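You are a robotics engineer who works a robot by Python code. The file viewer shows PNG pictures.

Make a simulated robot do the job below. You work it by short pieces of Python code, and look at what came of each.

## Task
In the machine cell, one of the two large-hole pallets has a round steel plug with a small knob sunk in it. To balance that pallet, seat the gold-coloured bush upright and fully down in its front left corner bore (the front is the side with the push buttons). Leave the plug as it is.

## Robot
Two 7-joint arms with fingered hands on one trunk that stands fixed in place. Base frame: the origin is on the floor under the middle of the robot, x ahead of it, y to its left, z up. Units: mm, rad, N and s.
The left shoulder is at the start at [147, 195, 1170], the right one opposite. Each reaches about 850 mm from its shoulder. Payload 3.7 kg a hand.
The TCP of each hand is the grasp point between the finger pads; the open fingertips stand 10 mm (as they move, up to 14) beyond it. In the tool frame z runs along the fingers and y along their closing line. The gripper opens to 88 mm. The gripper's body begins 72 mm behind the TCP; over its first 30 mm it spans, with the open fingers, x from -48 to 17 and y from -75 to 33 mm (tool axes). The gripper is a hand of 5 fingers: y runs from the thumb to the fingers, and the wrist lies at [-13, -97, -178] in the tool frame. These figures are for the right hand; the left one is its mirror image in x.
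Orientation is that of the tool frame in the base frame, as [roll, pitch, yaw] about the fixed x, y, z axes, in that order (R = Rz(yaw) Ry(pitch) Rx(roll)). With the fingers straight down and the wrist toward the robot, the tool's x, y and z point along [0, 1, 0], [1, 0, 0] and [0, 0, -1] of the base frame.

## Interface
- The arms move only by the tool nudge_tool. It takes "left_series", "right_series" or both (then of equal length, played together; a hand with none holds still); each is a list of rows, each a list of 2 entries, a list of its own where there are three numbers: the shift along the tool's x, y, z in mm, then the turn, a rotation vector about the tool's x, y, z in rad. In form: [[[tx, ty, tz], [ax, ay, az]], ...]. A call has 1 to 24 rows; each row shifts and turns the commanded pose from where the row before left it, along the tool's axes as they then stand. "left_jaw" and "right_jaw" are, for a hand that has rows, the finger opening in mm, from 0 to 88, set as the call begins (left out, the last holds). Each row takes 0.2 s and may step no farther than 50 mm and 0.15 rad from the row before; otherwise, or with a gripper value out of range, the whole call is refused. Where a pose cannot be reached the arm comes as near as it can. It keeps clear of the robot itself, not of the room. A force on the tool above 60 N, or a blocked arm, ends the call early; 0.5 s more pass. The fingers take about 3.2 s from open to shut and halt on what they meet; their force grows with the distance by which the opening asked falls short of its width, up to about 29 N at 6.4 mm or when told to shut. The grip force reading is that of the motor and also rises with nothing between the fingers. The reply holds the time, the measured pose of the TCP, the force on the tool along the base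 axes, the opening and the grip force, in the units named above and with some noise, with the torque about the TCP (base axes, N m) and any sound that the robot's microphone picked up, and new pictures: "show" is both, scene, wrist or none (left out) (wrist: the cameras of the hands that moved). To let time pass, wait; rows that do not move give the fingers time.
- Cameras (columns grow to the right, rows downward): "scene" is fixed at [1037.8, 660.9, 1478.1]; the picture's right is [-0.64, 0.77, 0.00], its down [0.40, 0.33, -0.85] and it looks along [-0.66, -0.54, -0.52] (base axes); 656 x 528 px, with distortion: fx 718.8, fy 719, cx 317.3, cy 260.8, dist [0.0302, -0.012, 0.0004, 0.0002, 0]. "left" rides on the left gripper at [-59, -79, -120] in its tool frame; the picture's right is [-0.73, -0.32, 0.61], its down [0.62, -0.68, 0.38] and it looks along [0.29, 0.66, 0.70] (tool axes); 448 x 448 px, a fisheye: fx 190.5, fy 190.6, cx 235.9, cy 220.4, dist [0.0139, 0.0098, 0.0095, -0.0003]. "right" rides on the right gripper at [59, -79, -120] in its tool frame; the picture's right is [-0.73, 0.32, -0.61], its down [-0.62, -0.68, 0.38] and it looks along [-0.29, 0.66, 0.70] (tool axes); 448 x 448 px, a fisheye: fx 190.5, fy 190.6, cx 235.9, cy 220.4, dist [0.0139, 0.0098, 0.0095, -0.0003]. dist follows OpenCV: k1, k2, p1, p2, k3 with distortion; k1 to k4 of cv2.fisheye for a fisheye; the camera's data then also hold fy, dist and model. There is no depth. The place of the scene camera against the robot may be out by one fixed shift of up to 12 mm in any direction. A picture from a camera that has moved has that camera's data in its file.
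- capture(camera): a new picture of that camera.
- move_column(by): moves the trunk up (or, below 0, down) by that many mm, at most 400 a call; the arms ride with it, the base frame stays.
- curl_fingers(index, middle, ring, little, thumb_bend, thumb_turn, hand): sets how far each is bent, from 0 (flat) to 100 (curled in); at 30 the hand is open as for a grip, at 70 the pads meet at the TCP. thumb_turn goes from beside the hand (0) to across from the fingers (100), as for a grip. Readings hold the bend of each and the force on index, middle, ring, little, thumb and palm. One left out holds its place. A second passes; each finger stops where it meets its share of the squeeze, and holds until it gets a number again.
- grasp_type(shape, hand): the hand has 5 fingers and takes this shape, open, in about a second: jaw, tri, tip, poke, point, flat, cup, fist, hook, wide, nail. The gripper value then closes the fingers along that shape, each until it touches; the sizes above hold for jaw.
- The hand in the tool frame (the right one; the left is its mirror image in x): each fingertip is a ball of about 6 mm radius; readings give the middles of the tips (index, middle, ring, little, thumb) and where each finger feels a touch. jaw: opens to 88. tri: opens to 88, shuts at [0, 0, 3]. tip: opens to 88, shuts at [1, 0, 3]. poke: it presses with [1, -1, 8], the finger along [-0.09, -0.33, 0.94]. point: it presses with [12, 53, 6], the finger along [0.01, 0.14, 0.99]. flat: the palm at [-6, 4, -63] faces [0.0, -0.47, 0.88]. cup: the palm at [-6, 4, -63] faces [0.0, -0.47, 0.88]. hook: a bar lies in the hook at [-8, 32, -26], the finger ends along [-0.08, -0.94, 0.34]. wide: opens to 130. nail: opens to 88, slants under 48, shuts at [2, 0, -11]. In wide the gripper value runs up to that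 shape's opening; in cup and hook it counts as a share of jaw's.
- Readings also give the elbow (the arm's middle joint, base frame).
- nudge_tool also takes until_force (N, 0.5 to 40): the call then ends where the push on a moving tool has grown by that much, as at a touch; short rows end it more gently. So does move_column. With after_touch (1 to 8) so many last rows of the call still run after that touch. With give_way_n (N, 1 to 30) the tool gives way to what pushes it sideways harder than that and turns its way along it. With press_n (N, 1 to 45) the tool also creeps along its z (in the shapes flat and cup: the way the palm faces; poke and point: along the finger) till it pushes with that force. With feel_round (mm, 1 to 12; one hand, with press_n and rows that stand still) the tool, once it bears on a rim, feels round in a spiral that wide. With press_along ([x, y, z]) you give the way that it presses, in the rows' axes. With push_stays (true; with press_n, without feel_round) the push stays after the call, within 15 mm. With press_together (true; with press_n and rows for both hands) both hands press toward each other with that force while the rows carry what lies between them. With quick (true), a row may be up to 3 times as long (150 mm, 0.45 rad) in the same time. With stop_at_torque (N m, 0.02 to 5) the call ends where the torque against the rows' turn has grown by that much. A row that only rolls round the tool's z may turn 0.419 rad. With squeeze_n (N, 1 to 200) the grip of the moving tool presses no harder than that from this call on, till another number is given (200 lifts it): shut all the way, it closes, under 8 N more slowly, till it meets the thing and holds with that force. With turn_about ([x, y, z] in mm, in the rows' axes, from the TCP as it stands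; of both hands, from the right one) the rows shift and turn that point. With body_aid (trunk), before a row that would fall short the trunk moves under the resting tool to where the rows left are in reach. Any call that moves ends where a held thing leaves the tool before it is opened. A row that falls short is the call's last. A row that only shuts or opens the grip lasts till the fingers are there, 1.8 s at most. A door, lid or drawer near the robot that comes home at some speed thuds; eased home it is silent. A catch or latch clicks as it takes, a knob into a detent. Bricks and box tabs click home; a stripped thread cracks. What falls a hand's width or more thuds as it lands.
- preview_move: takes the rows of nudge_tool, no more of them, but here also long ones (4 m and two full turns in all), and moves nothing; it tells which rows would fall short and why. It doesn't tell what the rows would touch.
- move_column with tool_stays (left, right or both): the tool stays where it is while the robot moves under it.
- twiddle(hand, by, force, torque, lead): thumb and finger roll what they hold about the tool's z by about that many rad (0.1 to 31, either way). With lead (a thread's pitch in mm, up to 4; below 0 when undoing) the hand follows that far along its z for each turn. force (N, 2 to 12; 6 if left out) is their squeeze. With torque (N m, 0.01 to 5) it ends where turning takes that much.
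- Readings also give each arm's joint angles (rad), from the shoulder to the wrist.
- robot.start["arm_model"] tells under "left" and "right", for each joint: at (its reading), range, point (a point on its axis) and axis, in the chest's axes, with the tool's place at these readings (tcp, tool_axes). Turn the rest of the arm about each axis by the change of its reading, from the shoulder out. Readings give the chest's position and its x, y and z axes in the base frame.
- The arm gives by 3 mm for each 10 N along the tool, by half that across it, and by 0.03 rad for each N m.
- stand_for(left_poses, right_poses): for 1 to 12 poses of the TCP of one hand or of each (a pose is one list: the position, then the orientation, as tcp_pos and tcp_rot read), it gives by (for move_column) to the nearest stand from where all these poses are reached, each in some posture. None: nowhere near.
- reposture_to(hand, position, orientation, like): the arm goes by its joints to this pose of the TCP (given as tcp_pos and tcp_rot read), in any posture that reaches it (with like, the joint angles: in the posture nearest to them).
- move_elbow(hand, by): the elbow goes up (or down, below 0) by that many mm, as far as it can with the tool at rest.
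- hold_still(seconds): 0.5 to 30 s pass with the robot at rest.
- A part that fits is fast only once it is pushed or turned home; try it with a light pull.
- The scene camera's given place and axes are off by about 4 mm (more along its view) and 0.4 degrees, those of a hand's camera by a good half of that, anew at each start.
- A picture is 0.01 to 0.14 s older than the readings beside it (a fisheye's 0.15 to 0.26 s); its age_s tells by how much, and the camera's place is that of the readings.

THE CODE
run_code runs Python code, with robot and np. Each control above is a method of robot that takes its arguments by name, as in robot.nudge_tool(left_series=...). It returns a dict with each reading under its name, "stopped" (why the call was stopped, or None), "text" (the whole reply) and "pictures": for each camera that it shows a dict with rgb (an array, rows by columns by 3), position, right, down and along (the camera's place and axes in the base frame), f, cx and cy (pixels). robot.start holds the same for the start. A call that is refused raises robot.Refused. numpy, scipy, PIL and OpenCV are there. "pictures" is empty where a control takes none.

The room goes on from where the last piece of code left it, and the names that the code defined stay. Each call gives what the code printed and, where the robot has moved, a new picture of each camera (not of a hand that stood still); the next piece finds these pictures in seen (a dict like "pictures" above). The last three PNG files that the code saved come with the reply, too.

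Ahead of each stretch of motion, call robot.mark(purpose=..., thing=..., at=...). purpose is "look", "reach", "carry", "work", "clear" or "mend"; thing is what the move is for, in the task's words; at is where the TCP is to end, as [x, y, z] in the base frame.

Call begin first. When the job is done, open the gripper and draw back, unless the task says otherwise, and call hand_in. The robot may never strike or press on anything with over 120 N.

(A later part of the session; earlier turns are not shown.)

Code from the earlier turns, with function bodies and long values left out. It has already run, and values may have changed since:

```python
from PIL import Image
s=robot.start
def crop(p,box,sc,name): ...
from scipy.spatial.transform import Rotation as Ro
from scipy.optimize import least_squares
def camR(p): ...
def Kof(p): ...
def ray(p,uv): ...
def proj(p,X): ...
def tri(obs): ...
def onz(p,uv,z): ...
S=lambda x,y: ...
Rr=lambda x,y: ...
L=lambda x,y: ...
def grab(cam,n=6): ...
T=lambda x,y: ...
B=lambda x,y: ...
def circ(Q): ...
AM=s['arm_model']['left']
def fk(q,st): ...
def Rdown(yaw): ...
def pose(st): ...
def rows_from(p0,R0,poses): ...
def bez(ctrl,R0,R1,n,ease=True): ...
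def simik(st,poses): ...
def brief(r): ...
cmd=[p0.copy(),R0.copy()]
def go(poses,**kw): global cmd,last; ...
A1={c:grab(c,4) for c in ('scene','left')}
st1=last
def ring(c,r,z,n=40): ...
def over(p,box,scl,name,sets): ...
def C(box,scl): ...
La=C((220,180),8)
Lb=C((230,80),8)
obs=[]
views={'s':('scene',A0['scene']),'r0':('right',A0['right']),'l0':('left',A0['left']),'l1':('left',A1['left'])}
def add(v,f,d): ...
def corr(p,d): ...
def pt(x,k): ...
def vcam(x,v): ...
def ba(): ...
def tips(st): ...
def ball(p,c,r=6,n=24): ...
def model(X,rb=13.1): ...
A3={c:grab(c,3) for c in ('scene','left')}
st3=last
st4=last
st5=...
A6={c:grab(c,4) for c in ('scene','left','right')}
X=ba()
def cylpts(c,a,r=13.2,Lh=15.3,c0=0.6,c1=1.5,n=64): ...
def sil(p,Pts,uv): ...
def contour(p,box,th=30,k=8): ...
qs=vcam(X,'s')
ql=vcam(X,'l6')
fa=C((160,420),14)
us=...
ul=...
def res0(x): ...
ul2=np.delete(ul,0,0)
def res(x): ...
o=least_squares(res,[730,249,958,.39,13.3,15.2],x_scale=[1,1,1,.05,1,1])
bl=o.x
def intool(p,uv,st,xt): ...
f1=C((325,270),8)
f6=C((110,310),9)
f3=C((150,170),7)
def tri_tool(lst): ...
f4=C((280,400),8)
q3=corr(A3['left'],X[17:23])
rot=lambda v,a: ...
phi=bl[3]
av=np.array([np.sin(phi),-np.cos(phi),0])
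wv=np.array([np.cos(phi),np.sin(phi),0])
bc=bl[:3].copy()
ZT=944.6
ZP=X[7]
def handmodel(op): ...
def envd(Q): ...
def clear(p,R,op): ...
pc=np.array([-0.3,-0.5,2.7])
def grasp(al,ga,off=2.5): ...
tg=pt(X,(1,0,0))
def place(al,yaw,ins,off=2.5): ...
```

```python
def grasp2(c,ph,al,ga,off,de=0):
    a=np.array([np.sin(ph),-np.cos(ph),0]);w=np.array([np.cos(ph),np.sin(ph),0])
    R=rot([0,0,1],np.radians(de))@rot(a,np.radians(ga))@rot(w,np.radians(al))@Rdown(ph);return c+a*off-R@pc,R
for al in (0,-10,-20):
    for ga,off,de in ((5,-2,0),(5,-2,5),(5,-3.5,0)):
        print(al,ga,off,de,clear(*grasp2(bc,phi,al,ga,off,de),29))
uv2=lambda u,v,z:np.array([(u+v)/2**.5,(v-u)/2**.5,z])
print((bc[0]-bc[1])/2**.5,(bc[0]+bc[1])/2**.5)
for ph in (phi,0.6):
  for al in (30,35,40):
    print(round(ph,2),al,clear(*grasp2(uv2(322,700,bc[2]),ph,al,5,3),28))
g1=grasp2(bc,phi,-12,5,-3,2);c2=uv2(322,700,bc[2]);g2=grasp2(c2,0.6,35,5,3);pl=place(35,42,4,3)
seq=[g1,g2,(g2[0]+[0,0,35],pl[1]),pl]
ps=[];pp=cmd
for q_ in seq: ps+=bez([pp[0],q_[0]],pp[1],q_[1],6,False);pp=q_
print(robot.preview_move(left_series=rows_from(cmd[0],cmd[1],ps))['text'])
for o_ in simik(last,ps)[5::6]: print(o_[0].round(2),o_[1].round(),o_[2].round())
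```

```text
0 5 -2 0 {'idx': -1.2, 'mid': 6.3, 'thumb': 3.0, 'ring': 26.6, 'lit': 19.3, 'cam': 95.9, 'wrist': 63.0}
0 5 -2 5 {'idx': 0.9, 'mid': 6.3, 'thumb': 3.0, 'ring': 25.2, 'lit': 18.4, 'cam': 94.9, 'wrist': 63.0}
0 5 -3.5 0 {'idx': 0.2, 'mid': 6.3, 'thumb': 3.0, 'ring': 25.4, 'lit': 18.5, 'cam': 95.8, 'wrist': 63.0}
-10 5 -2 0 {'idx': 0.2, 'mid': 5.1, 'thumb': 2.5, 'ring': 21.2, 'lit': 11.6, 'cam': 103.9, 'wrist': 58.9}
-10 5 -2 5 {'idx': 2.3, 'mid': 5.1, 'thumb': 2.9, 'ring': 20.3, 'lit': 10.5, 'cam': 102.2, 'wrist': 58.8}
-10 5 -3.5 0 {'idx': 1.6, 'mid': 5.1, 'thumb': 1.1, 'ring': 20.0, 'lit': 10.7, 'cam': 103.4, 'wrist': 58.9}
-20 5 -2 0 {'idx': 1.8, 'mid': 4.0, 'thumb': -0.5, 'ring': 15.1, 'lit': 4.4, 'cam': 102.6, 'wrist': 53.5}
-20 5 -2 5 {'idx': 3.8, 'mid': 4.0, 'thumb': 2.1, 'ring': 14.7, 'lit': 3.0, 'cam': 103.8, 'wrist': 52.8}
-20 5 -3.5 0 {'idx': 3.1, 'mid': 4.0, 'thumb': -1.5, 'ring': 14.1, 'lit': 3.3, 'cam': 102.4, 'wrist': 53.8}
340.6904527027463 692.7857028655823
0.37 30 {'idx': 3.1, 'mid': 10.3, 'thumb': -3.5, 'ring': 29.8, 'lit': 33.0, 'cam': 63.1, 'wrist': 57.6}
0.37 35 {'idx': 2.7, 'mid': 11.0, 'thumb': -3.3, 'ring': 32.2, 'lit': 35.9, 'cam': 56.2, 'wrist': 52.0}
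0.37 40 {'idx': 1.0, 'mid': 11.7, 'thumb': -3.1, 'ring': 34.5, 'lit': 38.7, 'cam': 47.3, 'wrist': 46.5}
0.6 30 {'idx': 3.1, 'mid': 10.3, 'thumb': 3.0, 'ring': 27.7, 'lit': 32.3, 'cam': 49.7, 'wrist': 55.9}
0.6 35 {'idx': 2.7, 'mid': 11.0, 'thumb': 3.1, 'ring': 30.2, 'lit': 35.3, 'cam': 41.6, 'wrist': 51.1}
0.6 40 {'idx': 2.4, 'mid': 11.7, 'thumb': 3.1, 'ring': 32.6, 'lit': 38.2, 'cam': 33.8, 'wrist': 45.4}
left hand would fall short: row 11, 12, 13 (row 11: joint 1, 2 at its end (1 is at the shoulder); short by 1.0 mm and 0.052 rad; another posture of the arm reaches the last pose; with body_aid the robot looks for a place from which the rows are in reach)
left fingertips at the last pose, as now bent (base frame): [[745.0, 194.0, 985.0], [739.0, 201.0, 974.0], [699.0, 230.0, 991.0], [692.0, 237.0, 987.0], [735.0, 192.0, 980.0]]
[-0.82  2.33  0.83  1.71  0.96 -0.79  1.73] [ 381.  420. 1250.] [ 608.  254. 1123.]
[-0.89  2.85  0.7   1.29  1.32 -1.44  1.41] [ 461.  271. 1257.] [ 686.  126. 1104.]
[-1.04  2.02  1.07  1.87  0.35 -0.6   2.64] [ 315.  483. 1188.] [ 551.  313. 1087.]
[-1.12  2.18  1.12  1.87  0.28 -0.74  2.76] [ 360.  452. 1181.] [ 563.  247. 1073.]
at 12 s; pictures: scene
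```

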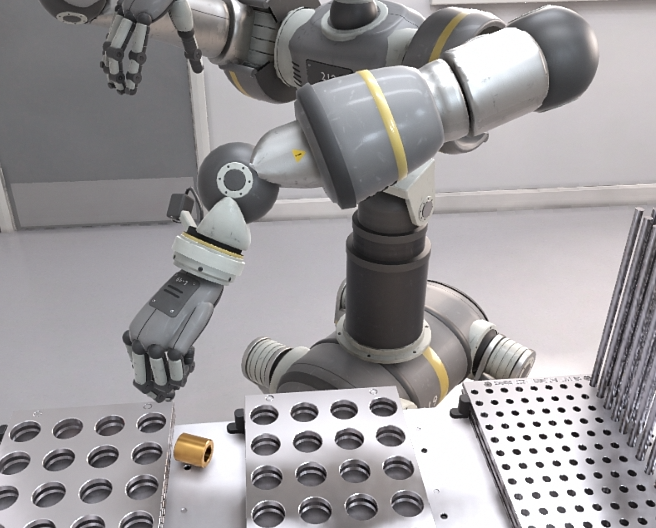

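```python
lo,hi=np.array(AM['range']).T
def simik(st,poses):
    q=np.array(st['left_joint angles'],float);o=[]
    for p,R in poses:
        for _ in range(30):
            t,Rt,pt_,ax=fk(q,st)
            e=np.r_[(p-t)/1000,Ro.from_matrix(R@Rt.T).as_rotvec()]
            J=np.vstack([np.cross(ax,(t-pt_)/1000).T,ax.T]);dq=np.linalg.pinv(J)@e
            bad=((q>hi-.06)&(dq>0))|((q<lo+.06)&(dq<0))
            if bad.any(): J[:,bad]=0;dq=np.linalg.pinv(J)@e
            q+=0.3*dq
        o.append((q.copy(),pt_[3],pt_[5]))
    return o
rods=np.array([[398+k*.707,516+k*.707,z] for k in range(0,180,10) for z in range(970,1181,10)])
def rodclear(el,wr):
    return round(min(np.linalg.norm(rods-(el+(wr-el)*f),axis=1).min()-r-5 for f,r in((0,55),(.15,55),(.3,55),(.45,65),(.6,65),(.75,55))))
g1=grasp2(bc,phi,-14,5,-2,4)
for ph,v_,al,yw in((0.37,712,35,38),(0.45,712,35,38),(0.45,712,38,35),(0.3,715,38,35)):
    g2=grasp2(uv2(321,v_,bc[2]),ph,al,5,3);pl=place(al,yw,4,3)
    print(ph,v_,al,clear(*g2,28),clear(*pl,19))
    ps=bez([cmd[0],g1[0]],cmd[1],g1[1],3,False)+bez([g1[0],g2[0]],g1[1],g2[1],7,False)+bez([g2[0],g2[0]+[0,0,45],pl[0]+[0,0,18]],g2[1],pl[1],12,False)+[pl]
    print(robot.preview_move(left_series=rows_from(cmd[0],cmd[1],ps))['text'].split('\n')[0])
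    o=simik(last,ps);print('rod',[rodclear(a[1],a[2]) for a in o])
    for i in (2,9,22): print(o[i][0].round(2),o[i][1].round(),o[i][2].round())
```

```text
0.37 712 35 {'idx': 2.7, 'mid': 11.0, 'thumb': -1.6, 'ring': 31.4, 'lit': 35.4, 'cam': 48.5, 'wrist': 51.5} {'idx': 13.0, 'mid': 1.1, 'thumb': 6.9, 'ring': 3.2, 'lit': 14.9, 'cam': 101.5, 'wrist': 29.9}
every row is in reach
rod [92, 75, 58, 75, 93, 107, 100, 94, 92, 88, 91, 75, 61, 48, 37, 27, 21, 18, 17, 17, 18, 19, 18]
[-0.83  2.33  0.84  1.72  0.94 -0.8   1.79] [ 380.  422. 1248.] [ 606.  254. 1121.]
[-1.53  2.51  1.85  1.51  0.47 -1.93  0.92] [ 418.  369. 1078.] [ 645.  163. 1117.]
[-1.5   2.12  1.62  1.85  0.4  -0.72  2.37] [ 340.  463. 1119.] [ 567.  259. 1073.]
0.45 712 35 {'idx': 2.7, 'mid': 11.0, 'thumb': 1.3, 'ring': 30.7, 'lit': 35.2, 'cam': 43.7, 'wrist': 51.1} {'idx': 13.0, 'mid': 1.1, 'thumb': 6.9, 'ring': 3.2, 'lit': 14.9, 'cam': 101.5, 'wrist': 29.9}
left hand would fall short: row 10 (row 10: joint 1, 2 at its end (1 is at the shoulder); short by 2.0 mm and 0.087 rad; another posture of the arm reaches the last pose; with body_aid the robot looks for a place from which the rows are in reach)
rod [92, 75, 58, 75, 95, 105, 97, 92, 561, 631, 634, 630, 625, 619, 614, 608, 604, 599, 595, 592, 590, 589, 589]
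[-0.83  2.33  0.84  1.72  0.94 -0.8   1.79] [ 380.  422. 1248.] [ 606.  254. 1121.]
[-30.66   4.05  36.11  -0.17 -11.81   9.63 -10.07] [  53.  -49. 1377.] [   6. -334. 1486.]
[-29.94   3.15  35.19  -0.17 -11.81   9.63 -10.07] [-166.  211. 1284.] [-410.  161. 1466.]
0.45 712 38 {'idx': 2.5, 'mid': 11.4, 'thumb': 1.6, 'ring': 32.1, 'lit': 36.9, 'cam': 39.4, 'wrist': 47.8} {'idx': 12.6, 'mid': 1.2, 'thumb': 6.8, 'ring': 3.9, 'lit': 15.4, 'cam': 105.4, 'wrist': 34.5}
left hand would fall short: row 10, 11 (row 10: joint 1, 2 at its end (1 is at the shoulder); short by 3.0 mm and 0.14 rad; another posture of the arm reaches the last pose; with body_aid the robot looks for a place from which the rows are in reach)
rod [92, 75, 58, 77, 97, 104, 96, 92, 92, 92, 92, 92, 73, 57, 42, 31, 22, 17, 14, 13, 13, 14, 13]
[-0.83  2.33  0.84  1.72  0.94 -0.8   1.79] [ 380.  422. 1248.] [ 606.  254. 1121.]
[-1.15  2.51  1.26  1.52  0.78 -1.71  1.16] [ 432.  369. 1185.] [ 649.  162. 1109.]
[-1.15  2.15  1.19  1.82  0.43 -0.61  2.51] [ 353.  458. 1176.] [ 573.  263. 1081.]
0.3 715 38 {'idx': 1.5, 'mid': 11.4, 'thumb': -1.9, 'ring': 33.4, 'lit': 37.3, 'cam': 46.3, 'wrist': 48.3} {'idx': 12.6, 'mid': 1.2, 'thumb': 6.8, 'ring': 3.9, 'lit': 15.4, 'cam': 105.4, 'wrist': 34.5}
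every row is in reach
rod [92, 75, 58, 75, 94, 106, 99, 93, 92, 91, 91, 74, 59, 45, 34, 25, 19, 15, 14, 13, 14, 14, 13]
[-0.83  2.33  0.84  1.72  0.94 -0.8   1.79] [ 380.  422. 1248.] [ 606.  254. 1121.]
[-1.17  2.51  1.27  1.53  0.72 -1.61  1.08] [ 433.  369. 1180.] [ 646.  160. 1103.]
[-1.17  2.15  1.21  1.82  0.43 -0.61  2.49] [ 352.  459. 1173.] [ 573.  263. 1081.]
at 12 s; pictures: scene
```

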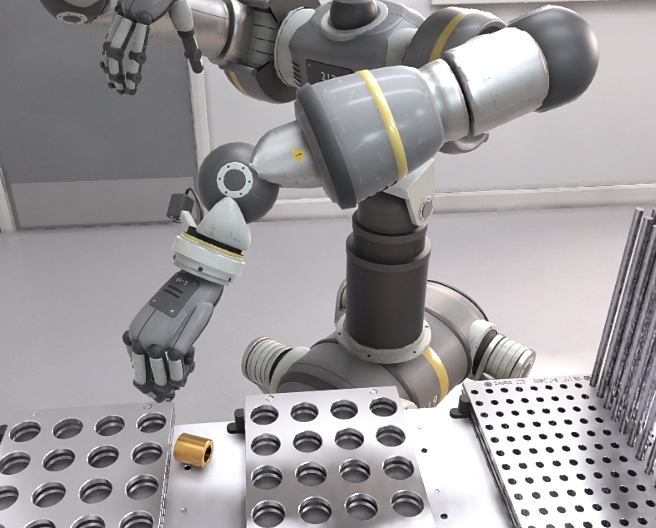

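```python
def rodclear(el,wr):
    return round(min(np.linalg.norm(rods-(el+(wr-el)*f),axis=1).min()-r-5 for f,r in((0,46),(.15,45),(.3,45),(.45,58),(.6,58),(.75,50))))
for ph,u_,v_,al,ga in((0.37,325,700,35,5),(0.37,325,715,35,5),(0.37,325,735,35,5),(0.37,325,715,35,7),(0.37,325,715,33,6),(0.37,325,700,33,6),(0.33,325,715,35,6),(0.37,325,735,38,6)):
    g2=grasp2(uv2(u_,v_,bc[2]),ph,al,ga,3);pl=place(al,42,4,3);c=clear(*g2,28);d=clear(*pl,19)
    ps=bez([cmd[0],g1[0]],cmd[1],g1[1],3,False)+bez([g1[0],g2[0]],g1[1],g2[1],7,False)+bez([g2[0],g2[0]+[0,0,45],pl[0]+[0,0,18]],g2[1],pl[1],12,False)+[pl]
    print(ph,u_,v_,al,ga,c['idx'],c['thumb'],d['ring'],d['lit'],robot.preview_move(left_series=rows_from(cmd[0],cmd[1],ps))['text'].split('\n')[0][:140])
print(clear(*g1,29))
```

```text
0.37 325 700 35 5 0.5 -0.4 4.1 10.2 left hand would fall short: row 10 (row 10: joint 1, 2 at its end (1 is at the shoulder); short by 0.0 mm and 0.052 rad; another posture of 
0.37 325 715 35 5 0.5 3.5 4.1 10.2 left hand would fall short: row 10 (row 10: joint 1, 2 at its end (1 is at the shoulder); short by 1.0 mm and 0.052 rad; another posture of 
0.37 325 735 35 5 0.5 3.5 4.1 10.2 left hand would fall short: row 10 (row 10: joint 1, 2 at its end (1 is at the shoulder); short by 3.0 mm and 0.07 rad; another posture of t
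0.37 325 715 35 7 1.5 2.6 4.1 10.2 every row is in reach
0.37 325 715 33 6 1.7 3.0 3.2 8.7 every row is in reach
0.37 325 700 33 6 1.7 -0.5 3.2 8.7 every row is in reach
0.33 325 715 35 6 0.5 2.3 4.1 10.2 every row is in reach
0.37 325 735 38 6 -0.1 3.1 5.3 12.9 left hand would fall short: row 10 (row 10: joint 1, 2 at its end (1 is at the shoulder); short by 5.0 mm and 0.122 rad; another posture of 
{'idx': 2.5, 'mid': 4.6, 'thumb': 3.0, 'ring': 18.3, 'lit': 7.6, 'cam': 104.7, 'wrist': 56.4}
at 12 s; pictures: scene
```

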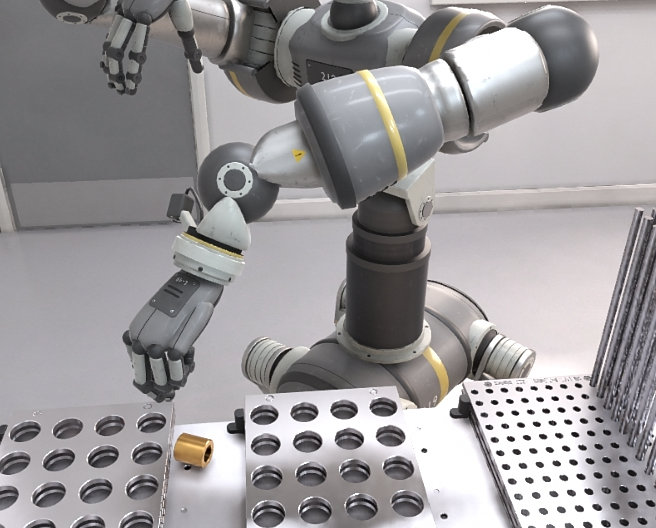

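```python
g1=grasp2(bc,phi,-13,4,-2,3);print(g1[0],clear(*g1,29))
robot.mark(purpose='mend',thing='gold-coloured bush',at=g1[0].round(1).tolist())
bias=np.array([-.4,.8,1.4])
r=go(bez([cmd[0],g1[0]+[0,0,50],g1[0]+bias+[0,0,21]],cmd[1],g1[1],7),left_jaw=29)
A7={c:grab(c,4) for c in ('scene','left')}; st7=last
Pb=cylpts(bc,av,13.4,15,.8,.8)
q=corr(A7['scene'],X[11:17]);over(q,(145,380,255,490),9,'a.png',[(Pb,'blue')]+[(ball(q,t),'yellow') for t in tips(st7)[[0,1,4]]])
q=corr(A7['left'],X[17:23]);over(q,(200,160,350,310),7,'b.png',model(X)[:-2]+[(Pb,'blue')]+[(ball(q,t),'yellow') for t in tips(st7)[[0,1,4]]])
```

```text
[729.965 251.782 960.252] {'idx': 1.8, 'mid': 4.4, 'thumb': 3.4, 'ring': 19.1, 'lit': 8.6, 'cam': 105.5, 'wrist': 58.1}
{'stopped': None, 't': 13.6, 'left_tcp_pos': [731.0, 252.1, 983.9], 'left_tcp_rot': [3.067, 0.226, 1.974], 'left_ft_force': [0.5, 0.1, -0.1], 'left_wrist_torque': [0.01, -0.01, 0.04], 'left_gripper_width': 29.6, 'left_grip_force': 0.0, 'left_shape': 'tri', 'left_bend': [57.0, 57.0, 95.0, 96.0, 57.0, 100.0], 'left_finger forces': [0.1, 0.0, 0.1, 0.0, 0.0, 0.1], 'left_fingertips': [[-6.8, 19.6, 3.6], [7.1, 21.5, 2.4], [20.5, -6.0, -47.0], [30.7, -7.0, -52.3], [0.4, -21.1, 2.0]], 'left_joint angles': [-0.764, 2.337, 0.819, 1.707, 1.049, -0.796, 1.689], 'left_elbow': [377.9, 417.8, 1264.5], "left joints allow a turn about the tool's z of": [0.524, -1.222], 'chest position': [128.2, -0.3, 1175.7]}
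at 14 s; pictures: scene, left, a.png, b.png
```

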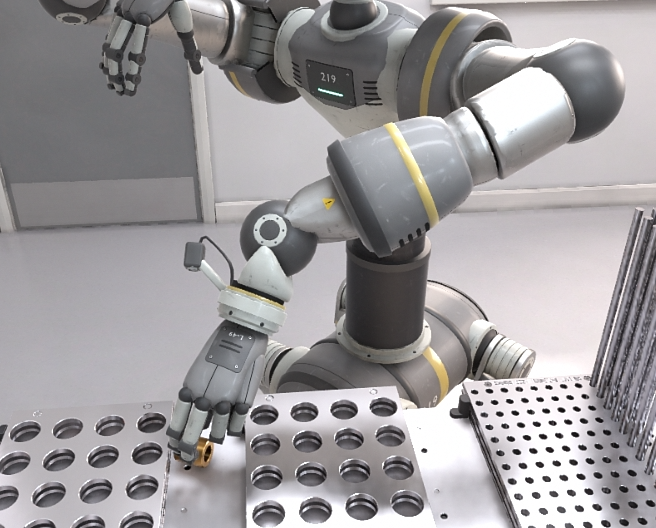

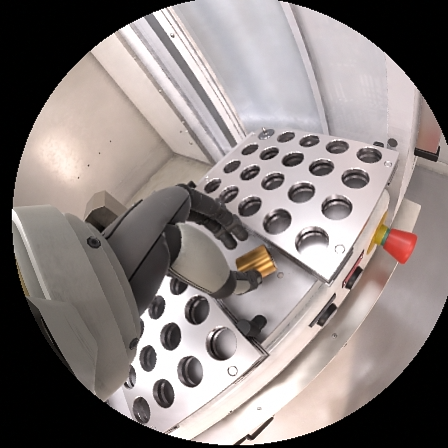

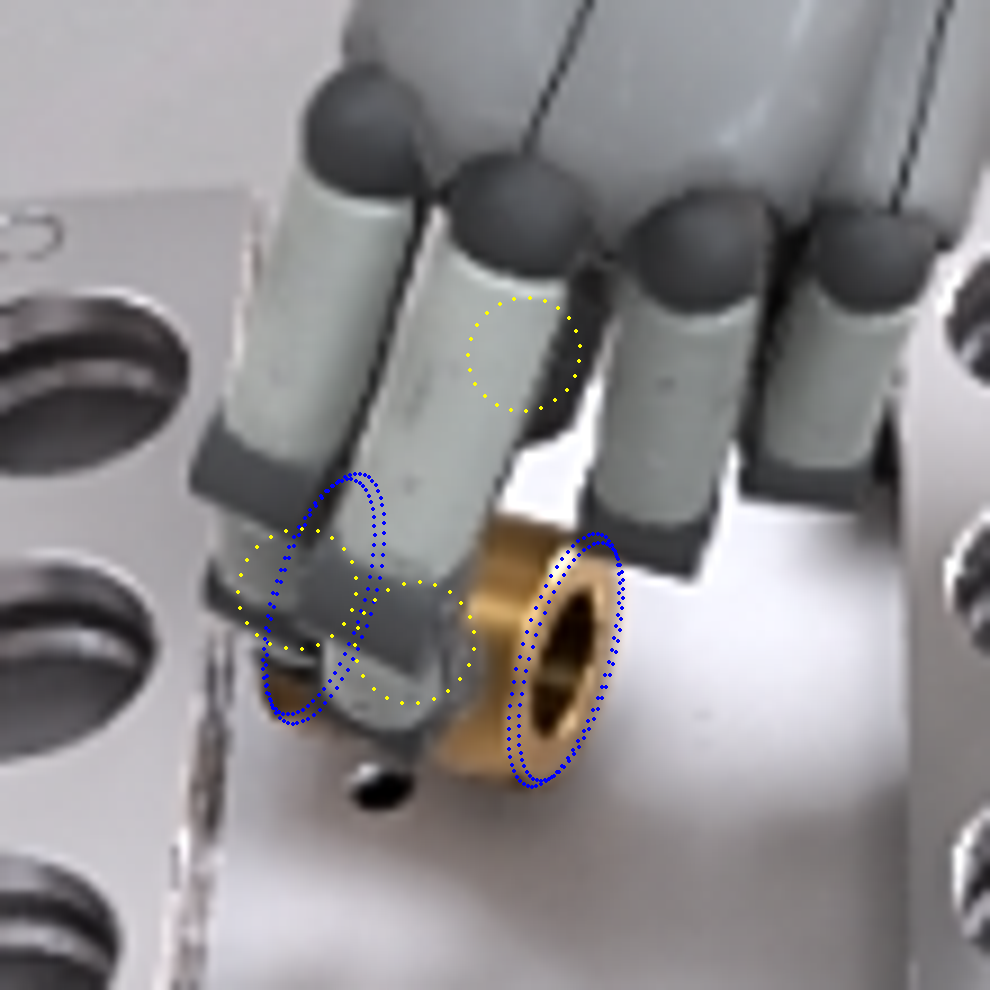

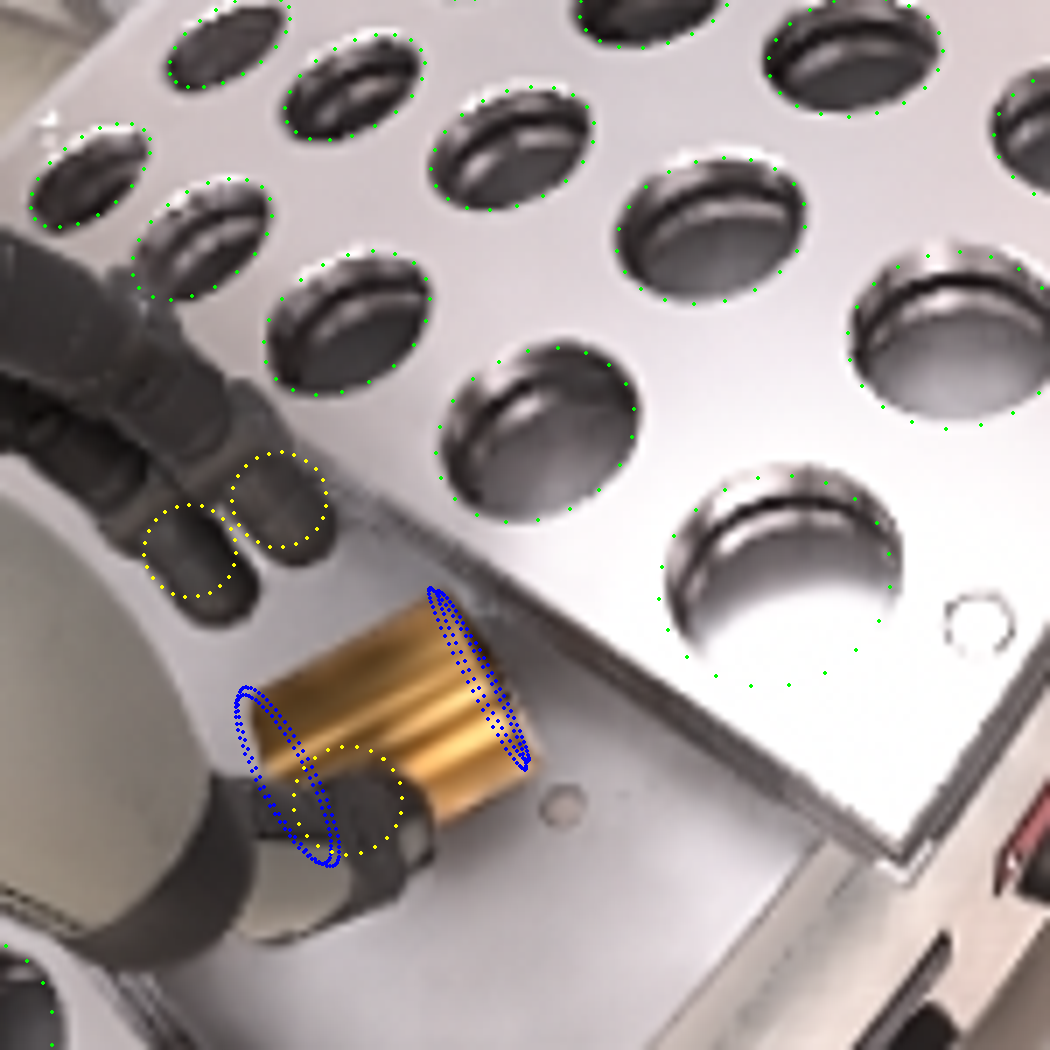

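```python
views['l7']=('left',A7['left']);f7=C((200,160),7)
add('l7',f7,{(1,0,1):(539,430),(1,0,2):(348,323),(1,1,1):(710,228),(1,1,2):(510,148),(1,1,3):(351,87),(1,0,4):(88,179),(1,1,4):(226,46),(1,2,1):(852,52)})
X=ba();qs=vcam(X,'s');ql=vcam(X,'l6');q7=vcam(X,'l7')
print(res(bl).round(1))
u7=np.array([f7(*a) for a in [(262,688),(340,643),(420,600),(470,630),(505,685),(533,750),(500,790),(450,818),(250,725),(262,760)]])
def res(x):
    a=np.array([np.sin(x[3]),-np.cos(x[3]),0]);Pts=cylpts(x[:3],a,x[4],x[5],.8,.8)
    return np.r_[sil(qs,Pts,us),sil(ql,Pts,ul2),sil(q7,Pts,u7),proj(qs,x[:3]-a*(x[5]-.8))-fa(667,470)]
o=least_squares(res,[730,249,958,.39,13.3,15.2],x_scale=[1,1,1,.05,1,1],loss='soft_l1',f_scale=.3);print(o.x,o.fun.round(1));bl=o.x
print('table',tri([(qs,S(450,257)),(vcam(X,'l2'),C((300,100),10)(361,655)),(vcam(X,'l1'),Lb(692,712))]))
e=onz(q7,[f7(400,508),f7(880,843)],X[7]);print('edge',e[:,0]-e[:,1])
crop(A7['left'],(225,235,290,295),15,'a.png')
```

```text
rms 0.209502956856595
[572.065 360.117 738.332 195.457   0.788   0.788  40.72  966.082 679.817 381.793 996.624] [1.007 0.991 1.046 0.923 0.002 0.002 0.088 1.525 1.023 0.984 1.518]
[[-2.964 -0.515 -2.253 -0.001  0.001 -0.003]
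 [-0.101  0.331 -0.354 -0.008  0.008  0.001]
 [-0.15   0.057  0.294 -0.004  0.002 -0.004]]
[ 0.2 -0.   0.1  0.5  0.7  0.5  0.1  0.2  0.3  0.3  0.2 -0.8 -0.8 -0.7 -0.8 -0.8 -0.8 -0.5 -0.4 -0.2 -0.7 -0.5  0.3  0.1  0.7  0.5  0.6  0.5  0.6
  0.5  0.5  0.4 -0.3 -0.3]
[730.794 248.333 957.016   0.368  13.682  14.933] [ 0.3 -0.1 -0.1  0.2  0.4  0.2 -0.1  0.1  0.1  0.1 -0.  -0.5 -0.4 -0.3 -0.3 -0.2 -0.4 -0.1 -0.1  0.1 -1.2 -1.  -0.4 -0.3  0.4  0.6  1.   1.1  1.3
  1.3  1.4  1.3  0.2  0.2 -0.8 -0.3 -0.3 -0.3  0.3  0.2 -0.1  0.3 -0.9 -1.1 -0.2 -0.2]
table (array([742.528, 250.433, 944.479]), [array([-0., -0.]), array([ 0. , -0.1]), array([-0. ,  0.1])])
edge [515.59  516.146]
at 14 s; pictures: a.png
```

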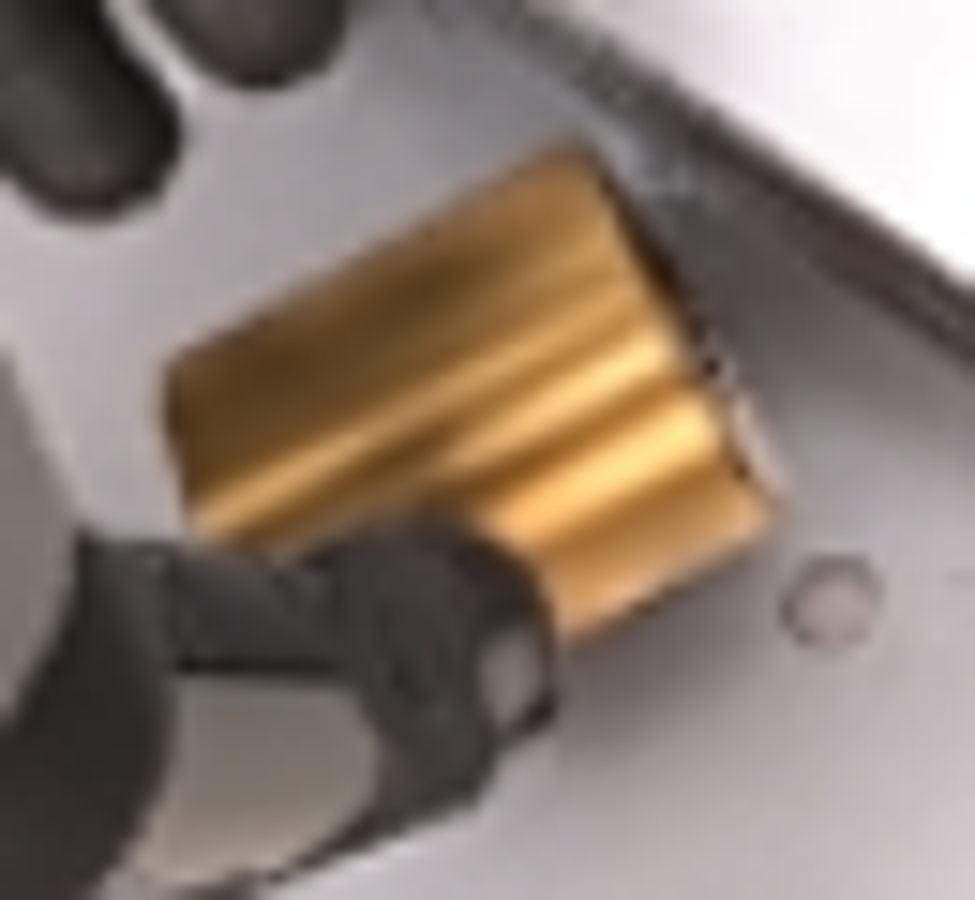

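```python
def res(x):
    a=np.array([np.sin(x[3]),-np.cos(x[3]),0]);Pts=cylpts(x[:3],a,x[4],x[5],.8,.8)
    return np.r_[sil(qs,Pts,us),sil(q7,Pts,u7),proj(qs,x[:3]-a*(x[5]-.8))-fa(667,470)]
o=least_squares(res,[730,249,958,.39,13.3,15.2],x_scale=[1,1,1,.05,1,1],loss='soft_l1',f_scale=.3);print(o.x,o.fun.std());bl=o.x
bc=bl[:3].copy();phi=bl[3];av=np.array([np.sin(phi),-np.cos(phi),0])
assert np.linalg.norm(bc-[731,248,957.5])<2
g1=grasp2(bc,phi,-13,4,-2,3);print(g1[0],clear(*g1,29))
bias=np.array([-.8,.4,0])
r=go(bez([cmd[0],g1[0]+bias+[0,0,12],g1[0]+bias],cmd[1],g1[1],6),until_force=3)
A8={c:grab(c,3) for c in ('scene','left')}; st8=last
Pb=cylpts(bc,av,13.4,15,.8,.8)
q=corr(A8['left'],X[17:23]);over(q,(200,190,310,310),8,'b.png',model(X)[:-2]+[(Pb,'blue')]+[(ball(q,t),'yellow') for t in tips(st8)[[0,1,4]]])
```

```text
[730.761 247.91  956.688   0.371  13.667  14.77 ] 0.2333968639967622
[729.957 250.725 959.28 ] {'idx': 0.8, 'mid': 3.5, 'thumb': 2.4, 'ring': 19.3, 'lit': 8.5, 'cam': 104.9, 'wrist': 57.1}
{'stopped': "stopped in row 6 (left hand): the force on the tool changed by as much as was asked; the commanded pose now lies on the row's line, as far along as the tool got", 't': 15.6, 'left_tcp_pos': [730.3, 250.6, 960.7], 'left_tcp_rot': [3.067, 0.225, 1.973], 'left_ft_force': [-0.2, 0.7, 1.3], 'left_wrist_torque': [0.01, 0.04, -0.01], 'left_gripper_width': 30.2, 'left_grip_force': 0.0, 'left_shape': 'tri', 'left_bend': [57.0, 57.0, 95.0, 96.0, 56.0, 100.0], 'left_finger forces': [0.1, 0.0, 0.0, 0.1, 0.5, 0.0], 'left_fingertips': [[-6.8, 19.6, 3.6], [7.1, 21.5, 2.4], [20.5, -6.0, -47.0], [30.7, -7.0, -52.3], [0.4, -21.1, 2.0]], 'left_touch': [None, None, None, None, [5.6, -22.6, 9.4]], 'left_joint angles': [-0.81, 2.349, 0.813, 1.698, 0.991, -0.777, 1.74], 'left_elbow':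 [383.5, 416.9, 1252.3], "left joints allow a turn about the tool's z of": [0.524, -1.222], 'chest position': [127.9, -0.2, 1175.8]}
{'stopped in row 6 (left hand)': "the force on the tool changed by as much as was asked; the commanded pose now lies on the row's line, as far along as the tool got"}
at 16 s; pictures: scene, left, b.png
```

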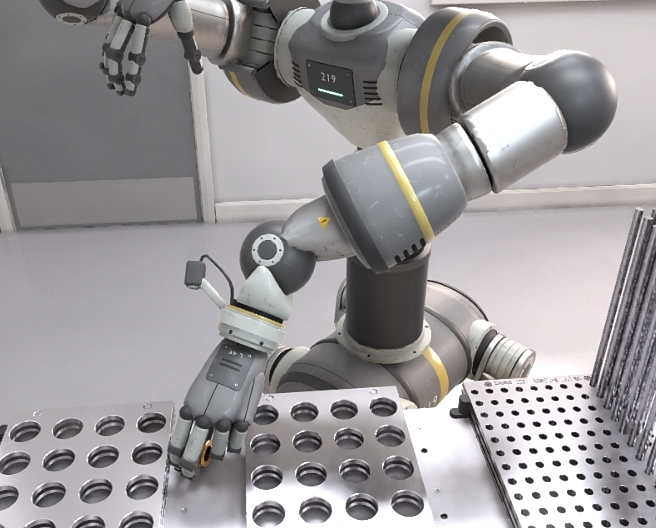

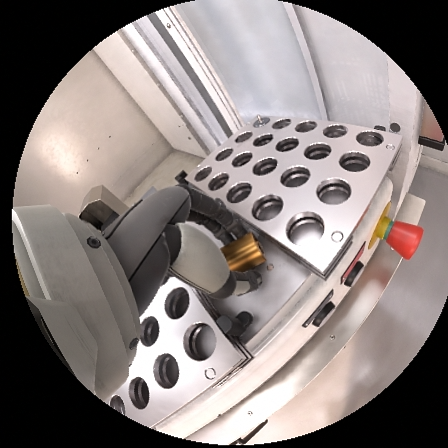

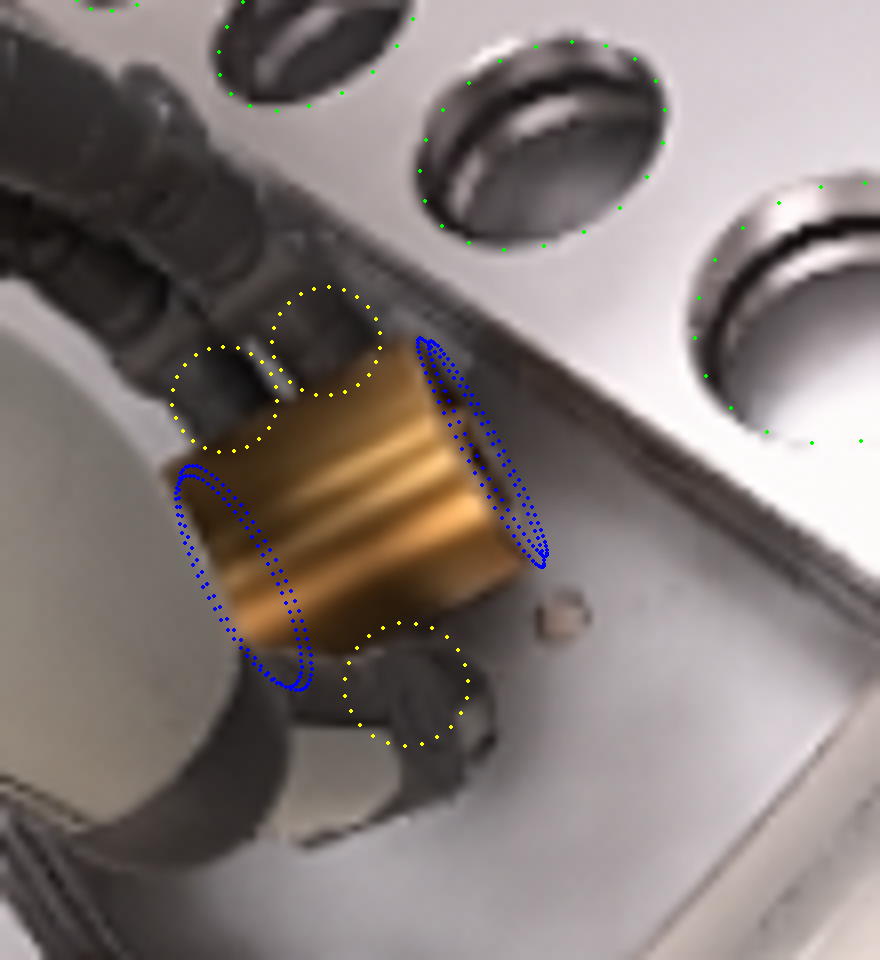

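```python
P_,R_=pose(st8);tz=(P_+R_@np.array([5.6,-22.6,9.4]));print(tz,cmd[0])
views['l3']=('left',A3['left']);f3=C((200,190),8)
add('l3',f3,{(0,3,3):(393,112),(0,3,2):(657,109),(0,2,2):(586,430),'b':(310,520)})
views['l8']=('left',A8['left'])
add('l8',f3,{(1,0,1):(541,141)})
obs[:]=[o for o in obs if o[0]!='l6']
def ba():
    x0=np.r_[573.4,361.5,738.1,197.5,.785,.785,40.6,970,680.9,383.4,1000.3,np.zeros(18+6*len(views))]
    def res(x):
        cs={v:vcam(x,v) for v in views}
        r=[(proj(cs[v],pt(x,k))-uv)/0.3 for v,k,uv in obs]
        r+=[x[11:14]/5,x[14:17]/.006,x[17:20]/2.5,x[20:23]/.005,x[23:26]/2.5,x[26:29]/.005,[(x[7]-(tz[2]+21.5))/.6],(x[8:10]-[680.3,382.5])/.7]
        r+=[(x[29:].reshape(-1,6)/[.6,.6,.6,.001,.001,.001]).ravel()]
        return np.concatenate(r)
    o=least_squares(res,x0,x_scale='jac');sd=np.sqrt(np.diag(np.linalg.inv(o.jac.T@o.jac)))
    print('rms',np.sqrt(np.mean(o.fun[:2*len(obs)]**2))*.3);print(o.x[:11],sd[:11]);print(o.x[11:29].reshape(3,6));return o.x
X=ba();qs=vcam(X,'s');q7=vcam(X,'l7')
o=least_squares(res,[730,249,961,.39,13.3,15.2],x_scale=[1,1,1,.05,1,1],loss='soft_l1',f_scale=.3);print(o.x,o.fun.std());bl=o.x
bc=bl[:3].copy();phi=bl[3];av=np.array([np.sin(phi),-np.cos(phi),0]);Pb=cylpts(bc,av,13.4,15,.8,.8)
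print('in tool',R_.T@(bc-P_))
q=vcam(X,'l8');over(q,(200,190,310,310),8,'b.png',model(X)[:-2]+[(Pb,'blue')]+[(ball(q,t),'yellow') for t in tips(st8)[[0,1,4]]]+[(tz,'red')])
q=corr(A8['scene'],X[11:17]);over(q,(145,390,255,500),9,'a.png',[(Pb,'blue')]+[(ball(q,t),'yellow') for t in tips(st8)[[0,1,4]]])
```

```text
[709.035 244.805 948.671] [730.3 250.6 960.7]
rms 0.20129231040616788
[ 572.303  360.627  738.315  196.272    0.789    0.789   40.619  969.64   679.925  382.239 1000.11 ] [0.714 0.692 0.773 0.736 0.002 0.003 0.1   0.574 0.609 0.6   0.613]
[[-2.032 -2.971 -3.003 -0.001  0.001 -0.003]
 [-2.86  -1.145 -2.345 -0.009  0.009  0.001]
 [ 0.785 -2.146 -1.345 -0.004  0.001 -0.005]]
[730.671 248.747 960.24    0.371  13.646  14.739] 0.22934334800807338
in tool [-1.701 -0.447  0.83 ]
at 16 s; pictures: b.png, a.png
```

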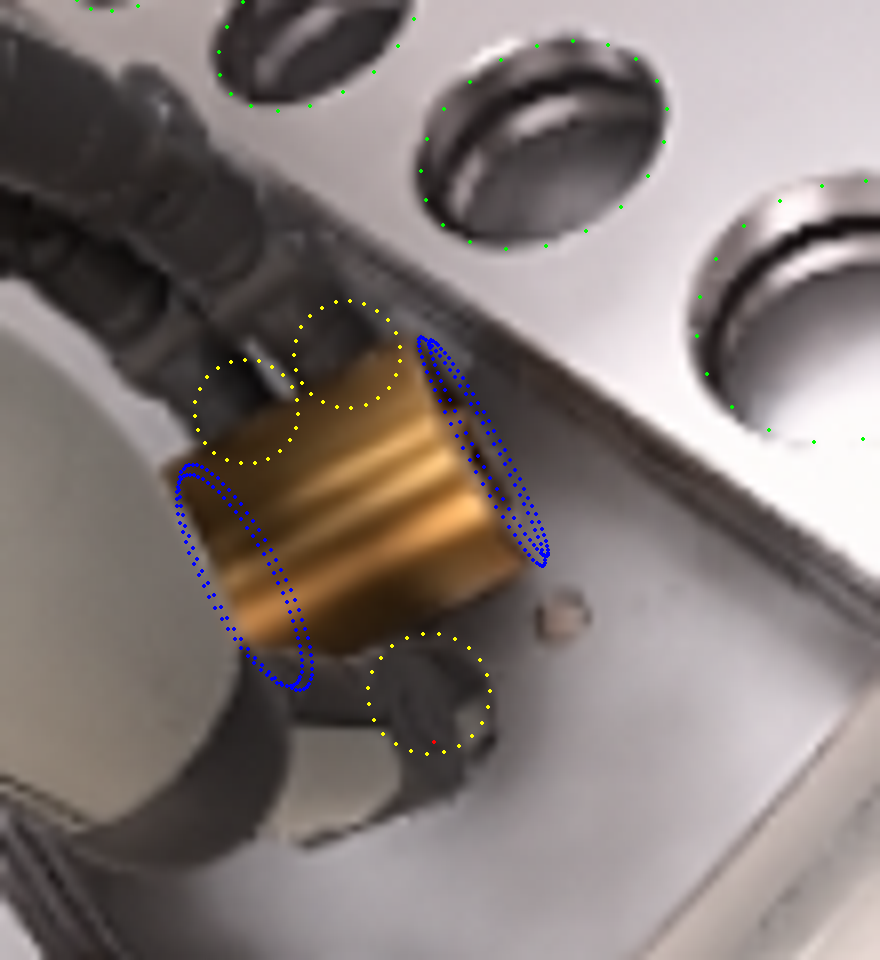

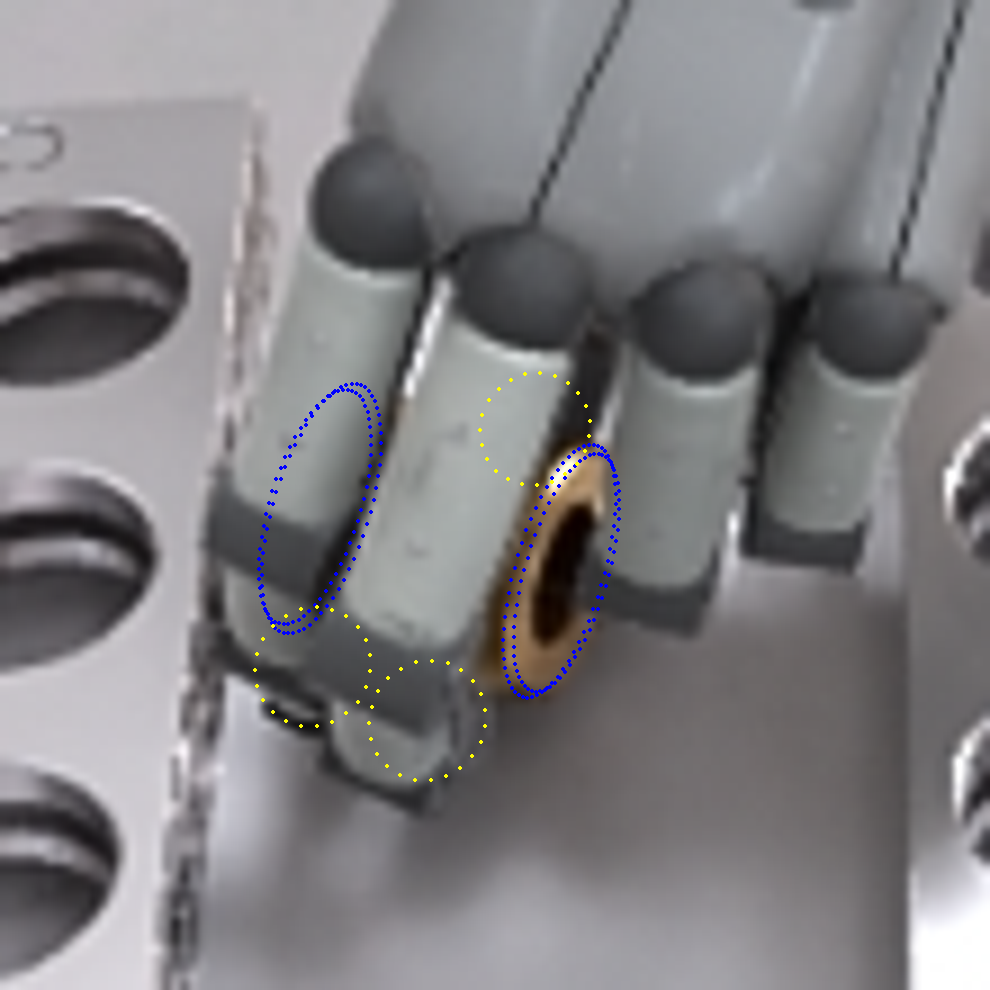

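```python
ZT=948.4;ZP=X[7]
cmd[1]=g1[1]
g=cmd[0]+[0,0,2.5]
r=go([(g,g1[1])]*5,left_jaw=0,squeeze_n=8)
A9={c:grab(c,3) for c in ('scene','left')}; st9=last
q=corr(A9['left'],X[17:23]);over(q,(200,190,310,310),8,'b.png',model(X)[:-2]+[(Pb,'blue')]+[(ball(q,t),'yellow') for t in tips(st9)[[0,1,4]]])
```

```text
{'stopped': None, 't': 17.0, 'left_tcp_pos': [728.5, 249.5, 963.5], 'left_tcp_rot': [3.068, 0.224, 1.974], 'left_ft_force': [0.0, -0.5, 0.4], 'left_mean force': [-0.14, -0.06, 0.29], 'left_wrist_torque': [-0.01, -0.03, -0.05], 'left_gripper_width': 22.5, 'left_grip_force': 7.7, 'left_shape': 'tri', 'left_bend': [60.0, 61.0, 99.0, 100.0, 59.0, 100.0], 'left_finger forces': [3.3, 3.7, 0.1, 0.0, 7.1, 0.0], 'left_fingertips': [[-7.3, 16.9, 3.0], [8.0, 15.9, 3.1], [19.6, -6.5, -51.8], [29.9, -6.1, -55.7], [0.1, -17.2, 2.6]], 'left_touch': [[-7.6, 12.7, 4.5], [6.6, 11.6, 2.5], None, None, [-1.1, -13.0, 0.8]], 'left_joint angles': [-0.805, 2.346, 0.812, 1.702, 0.997, -0.778, 1.735], 'left_elbow': [381.0, 417.4, 1255.4], "left joints allow a turn about the tool's z of": [0.524, -1.222], 'chest position': [128.1, -0.2, 1175.8]}
at 17 s; pictures: scene, left, b.png
```

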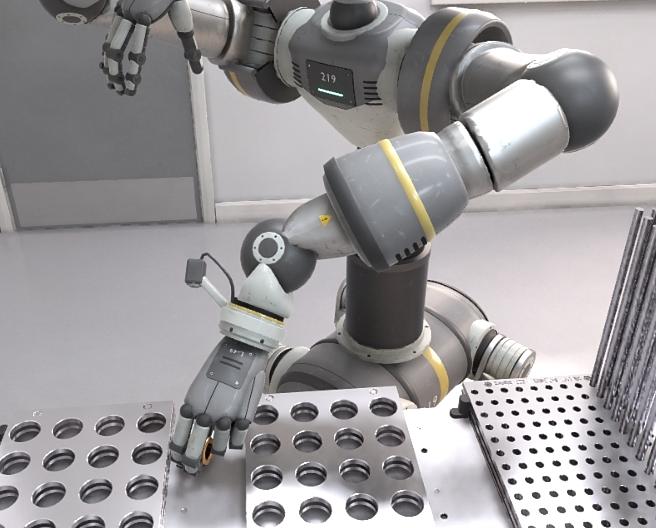

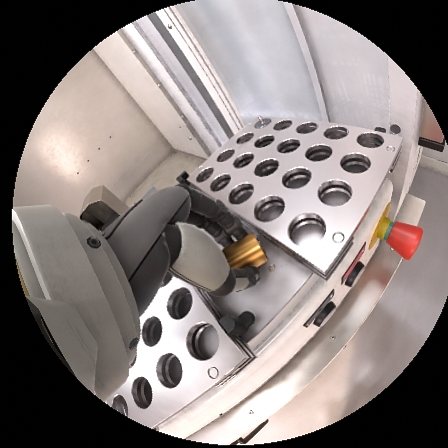

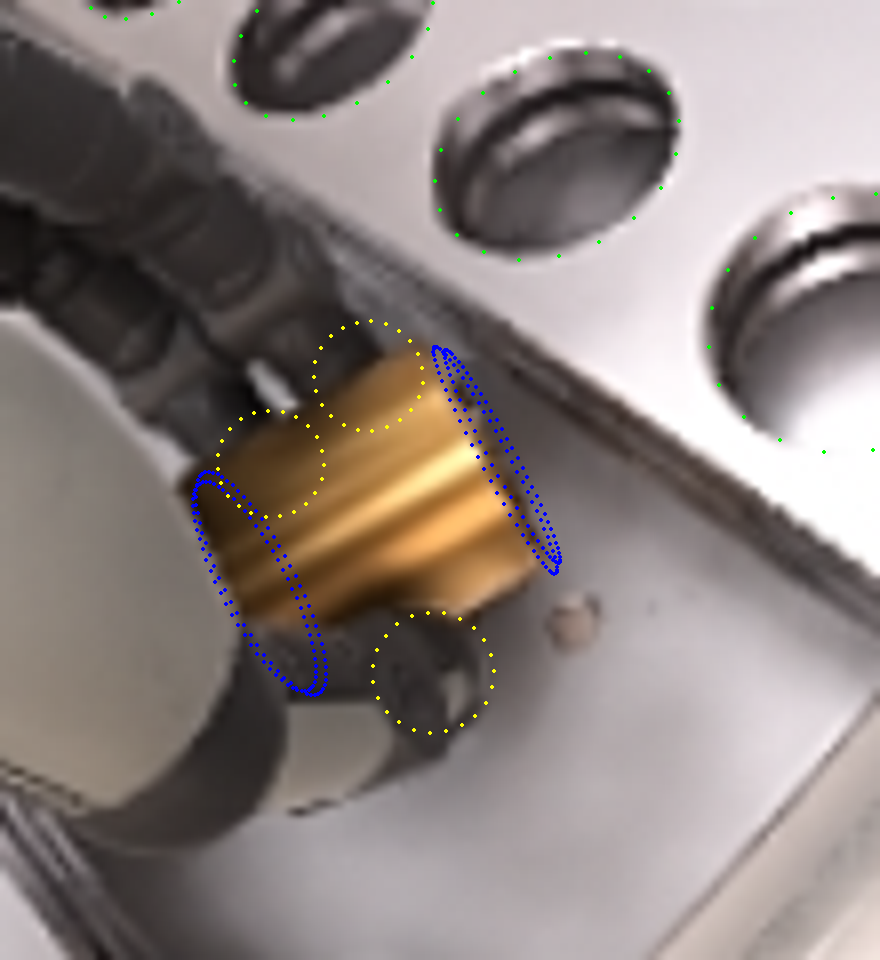

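```python
bc[2]=961.5
sh=uv2(324.5,714,bc[2])-bc;print(sh)
g=cmd[0].copy()
robot.mark(purpose='mend',thing='gold-coloured bush',at=(g+sh).round(1).tolist())
ps=bez([g,g+[0,0,7],g+sh+[0,0,5],g+sh+[0,0,4.5]],g1[1],g1[1],6)
r=go(ps+[ps[-1]]*5)
A10={c:grab(c,3) for c in ('scene','left')}; st10=last
def side(lst,box,scl,name):
    ims=[Image.fromarray(p['rgb']).crop(box) for p in lst];w,h=ims[0].size
    o=Image.new('RGB',(w*scl*len(ims),h*scl))
    for i,im in enumerate(ims):o.paste(im.resize((w*scl,h*scl),Image.BICUBIC),(i*w*scl,0))
    o.save(name)
side([A9['left'],A10['left']],(205,215,285,300),9,'a.png')
```

```text
[ 3.66  26.671  0.   ]
{'stopped': None, 't': 19.3, 'left_tcp_pos': [732.1, 275.4, 967.5], 'left_tcp_rot': [3.069, 0.225, 1.973], 'left_ft_force': [0.1, -0.2, -1.1], 'left_mean force': [0.0, 0.13, -1.01], 'left_wrist_torque': [0.02, -0.01, -0.01], 'left_gripper_width': 21.5, 'left_grip_force': 7.7, 'left_shape': 'tri', 'left_bend': [60.0, 61.0, 100.0, 100.0, 60.0, 100.0], 'left_finger forces': [3.0, 4.0, 0.0, 0.0, 6.8, 0.0], 'left_fingertips': [[-7.3, 16.9, 3.0], [7.4, 15.7, 3.0], [20.8, -5.2, -55.0], [31.1, -5.4, -59.2], [0.1, -17.2, 2.6]], 'left_touch': [[-6.7, 13.1, 3.6], [6.3, 12.0, 1.2], None, None, [0.2, -13.1, 1.1]], 'left_joint angles': [-0.785, 2.306, 0.792, 1.67, 1.038, -0.738, 1.653], 'left_elbow': [371.5, 428.4, 1257.1], "left joints allow a turn about the tool's z of": [0.524, -1.396], 'chest position': [128.1, -0.2, 1175.7]}
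at 19 s; pictures: scene, left, a.png
```

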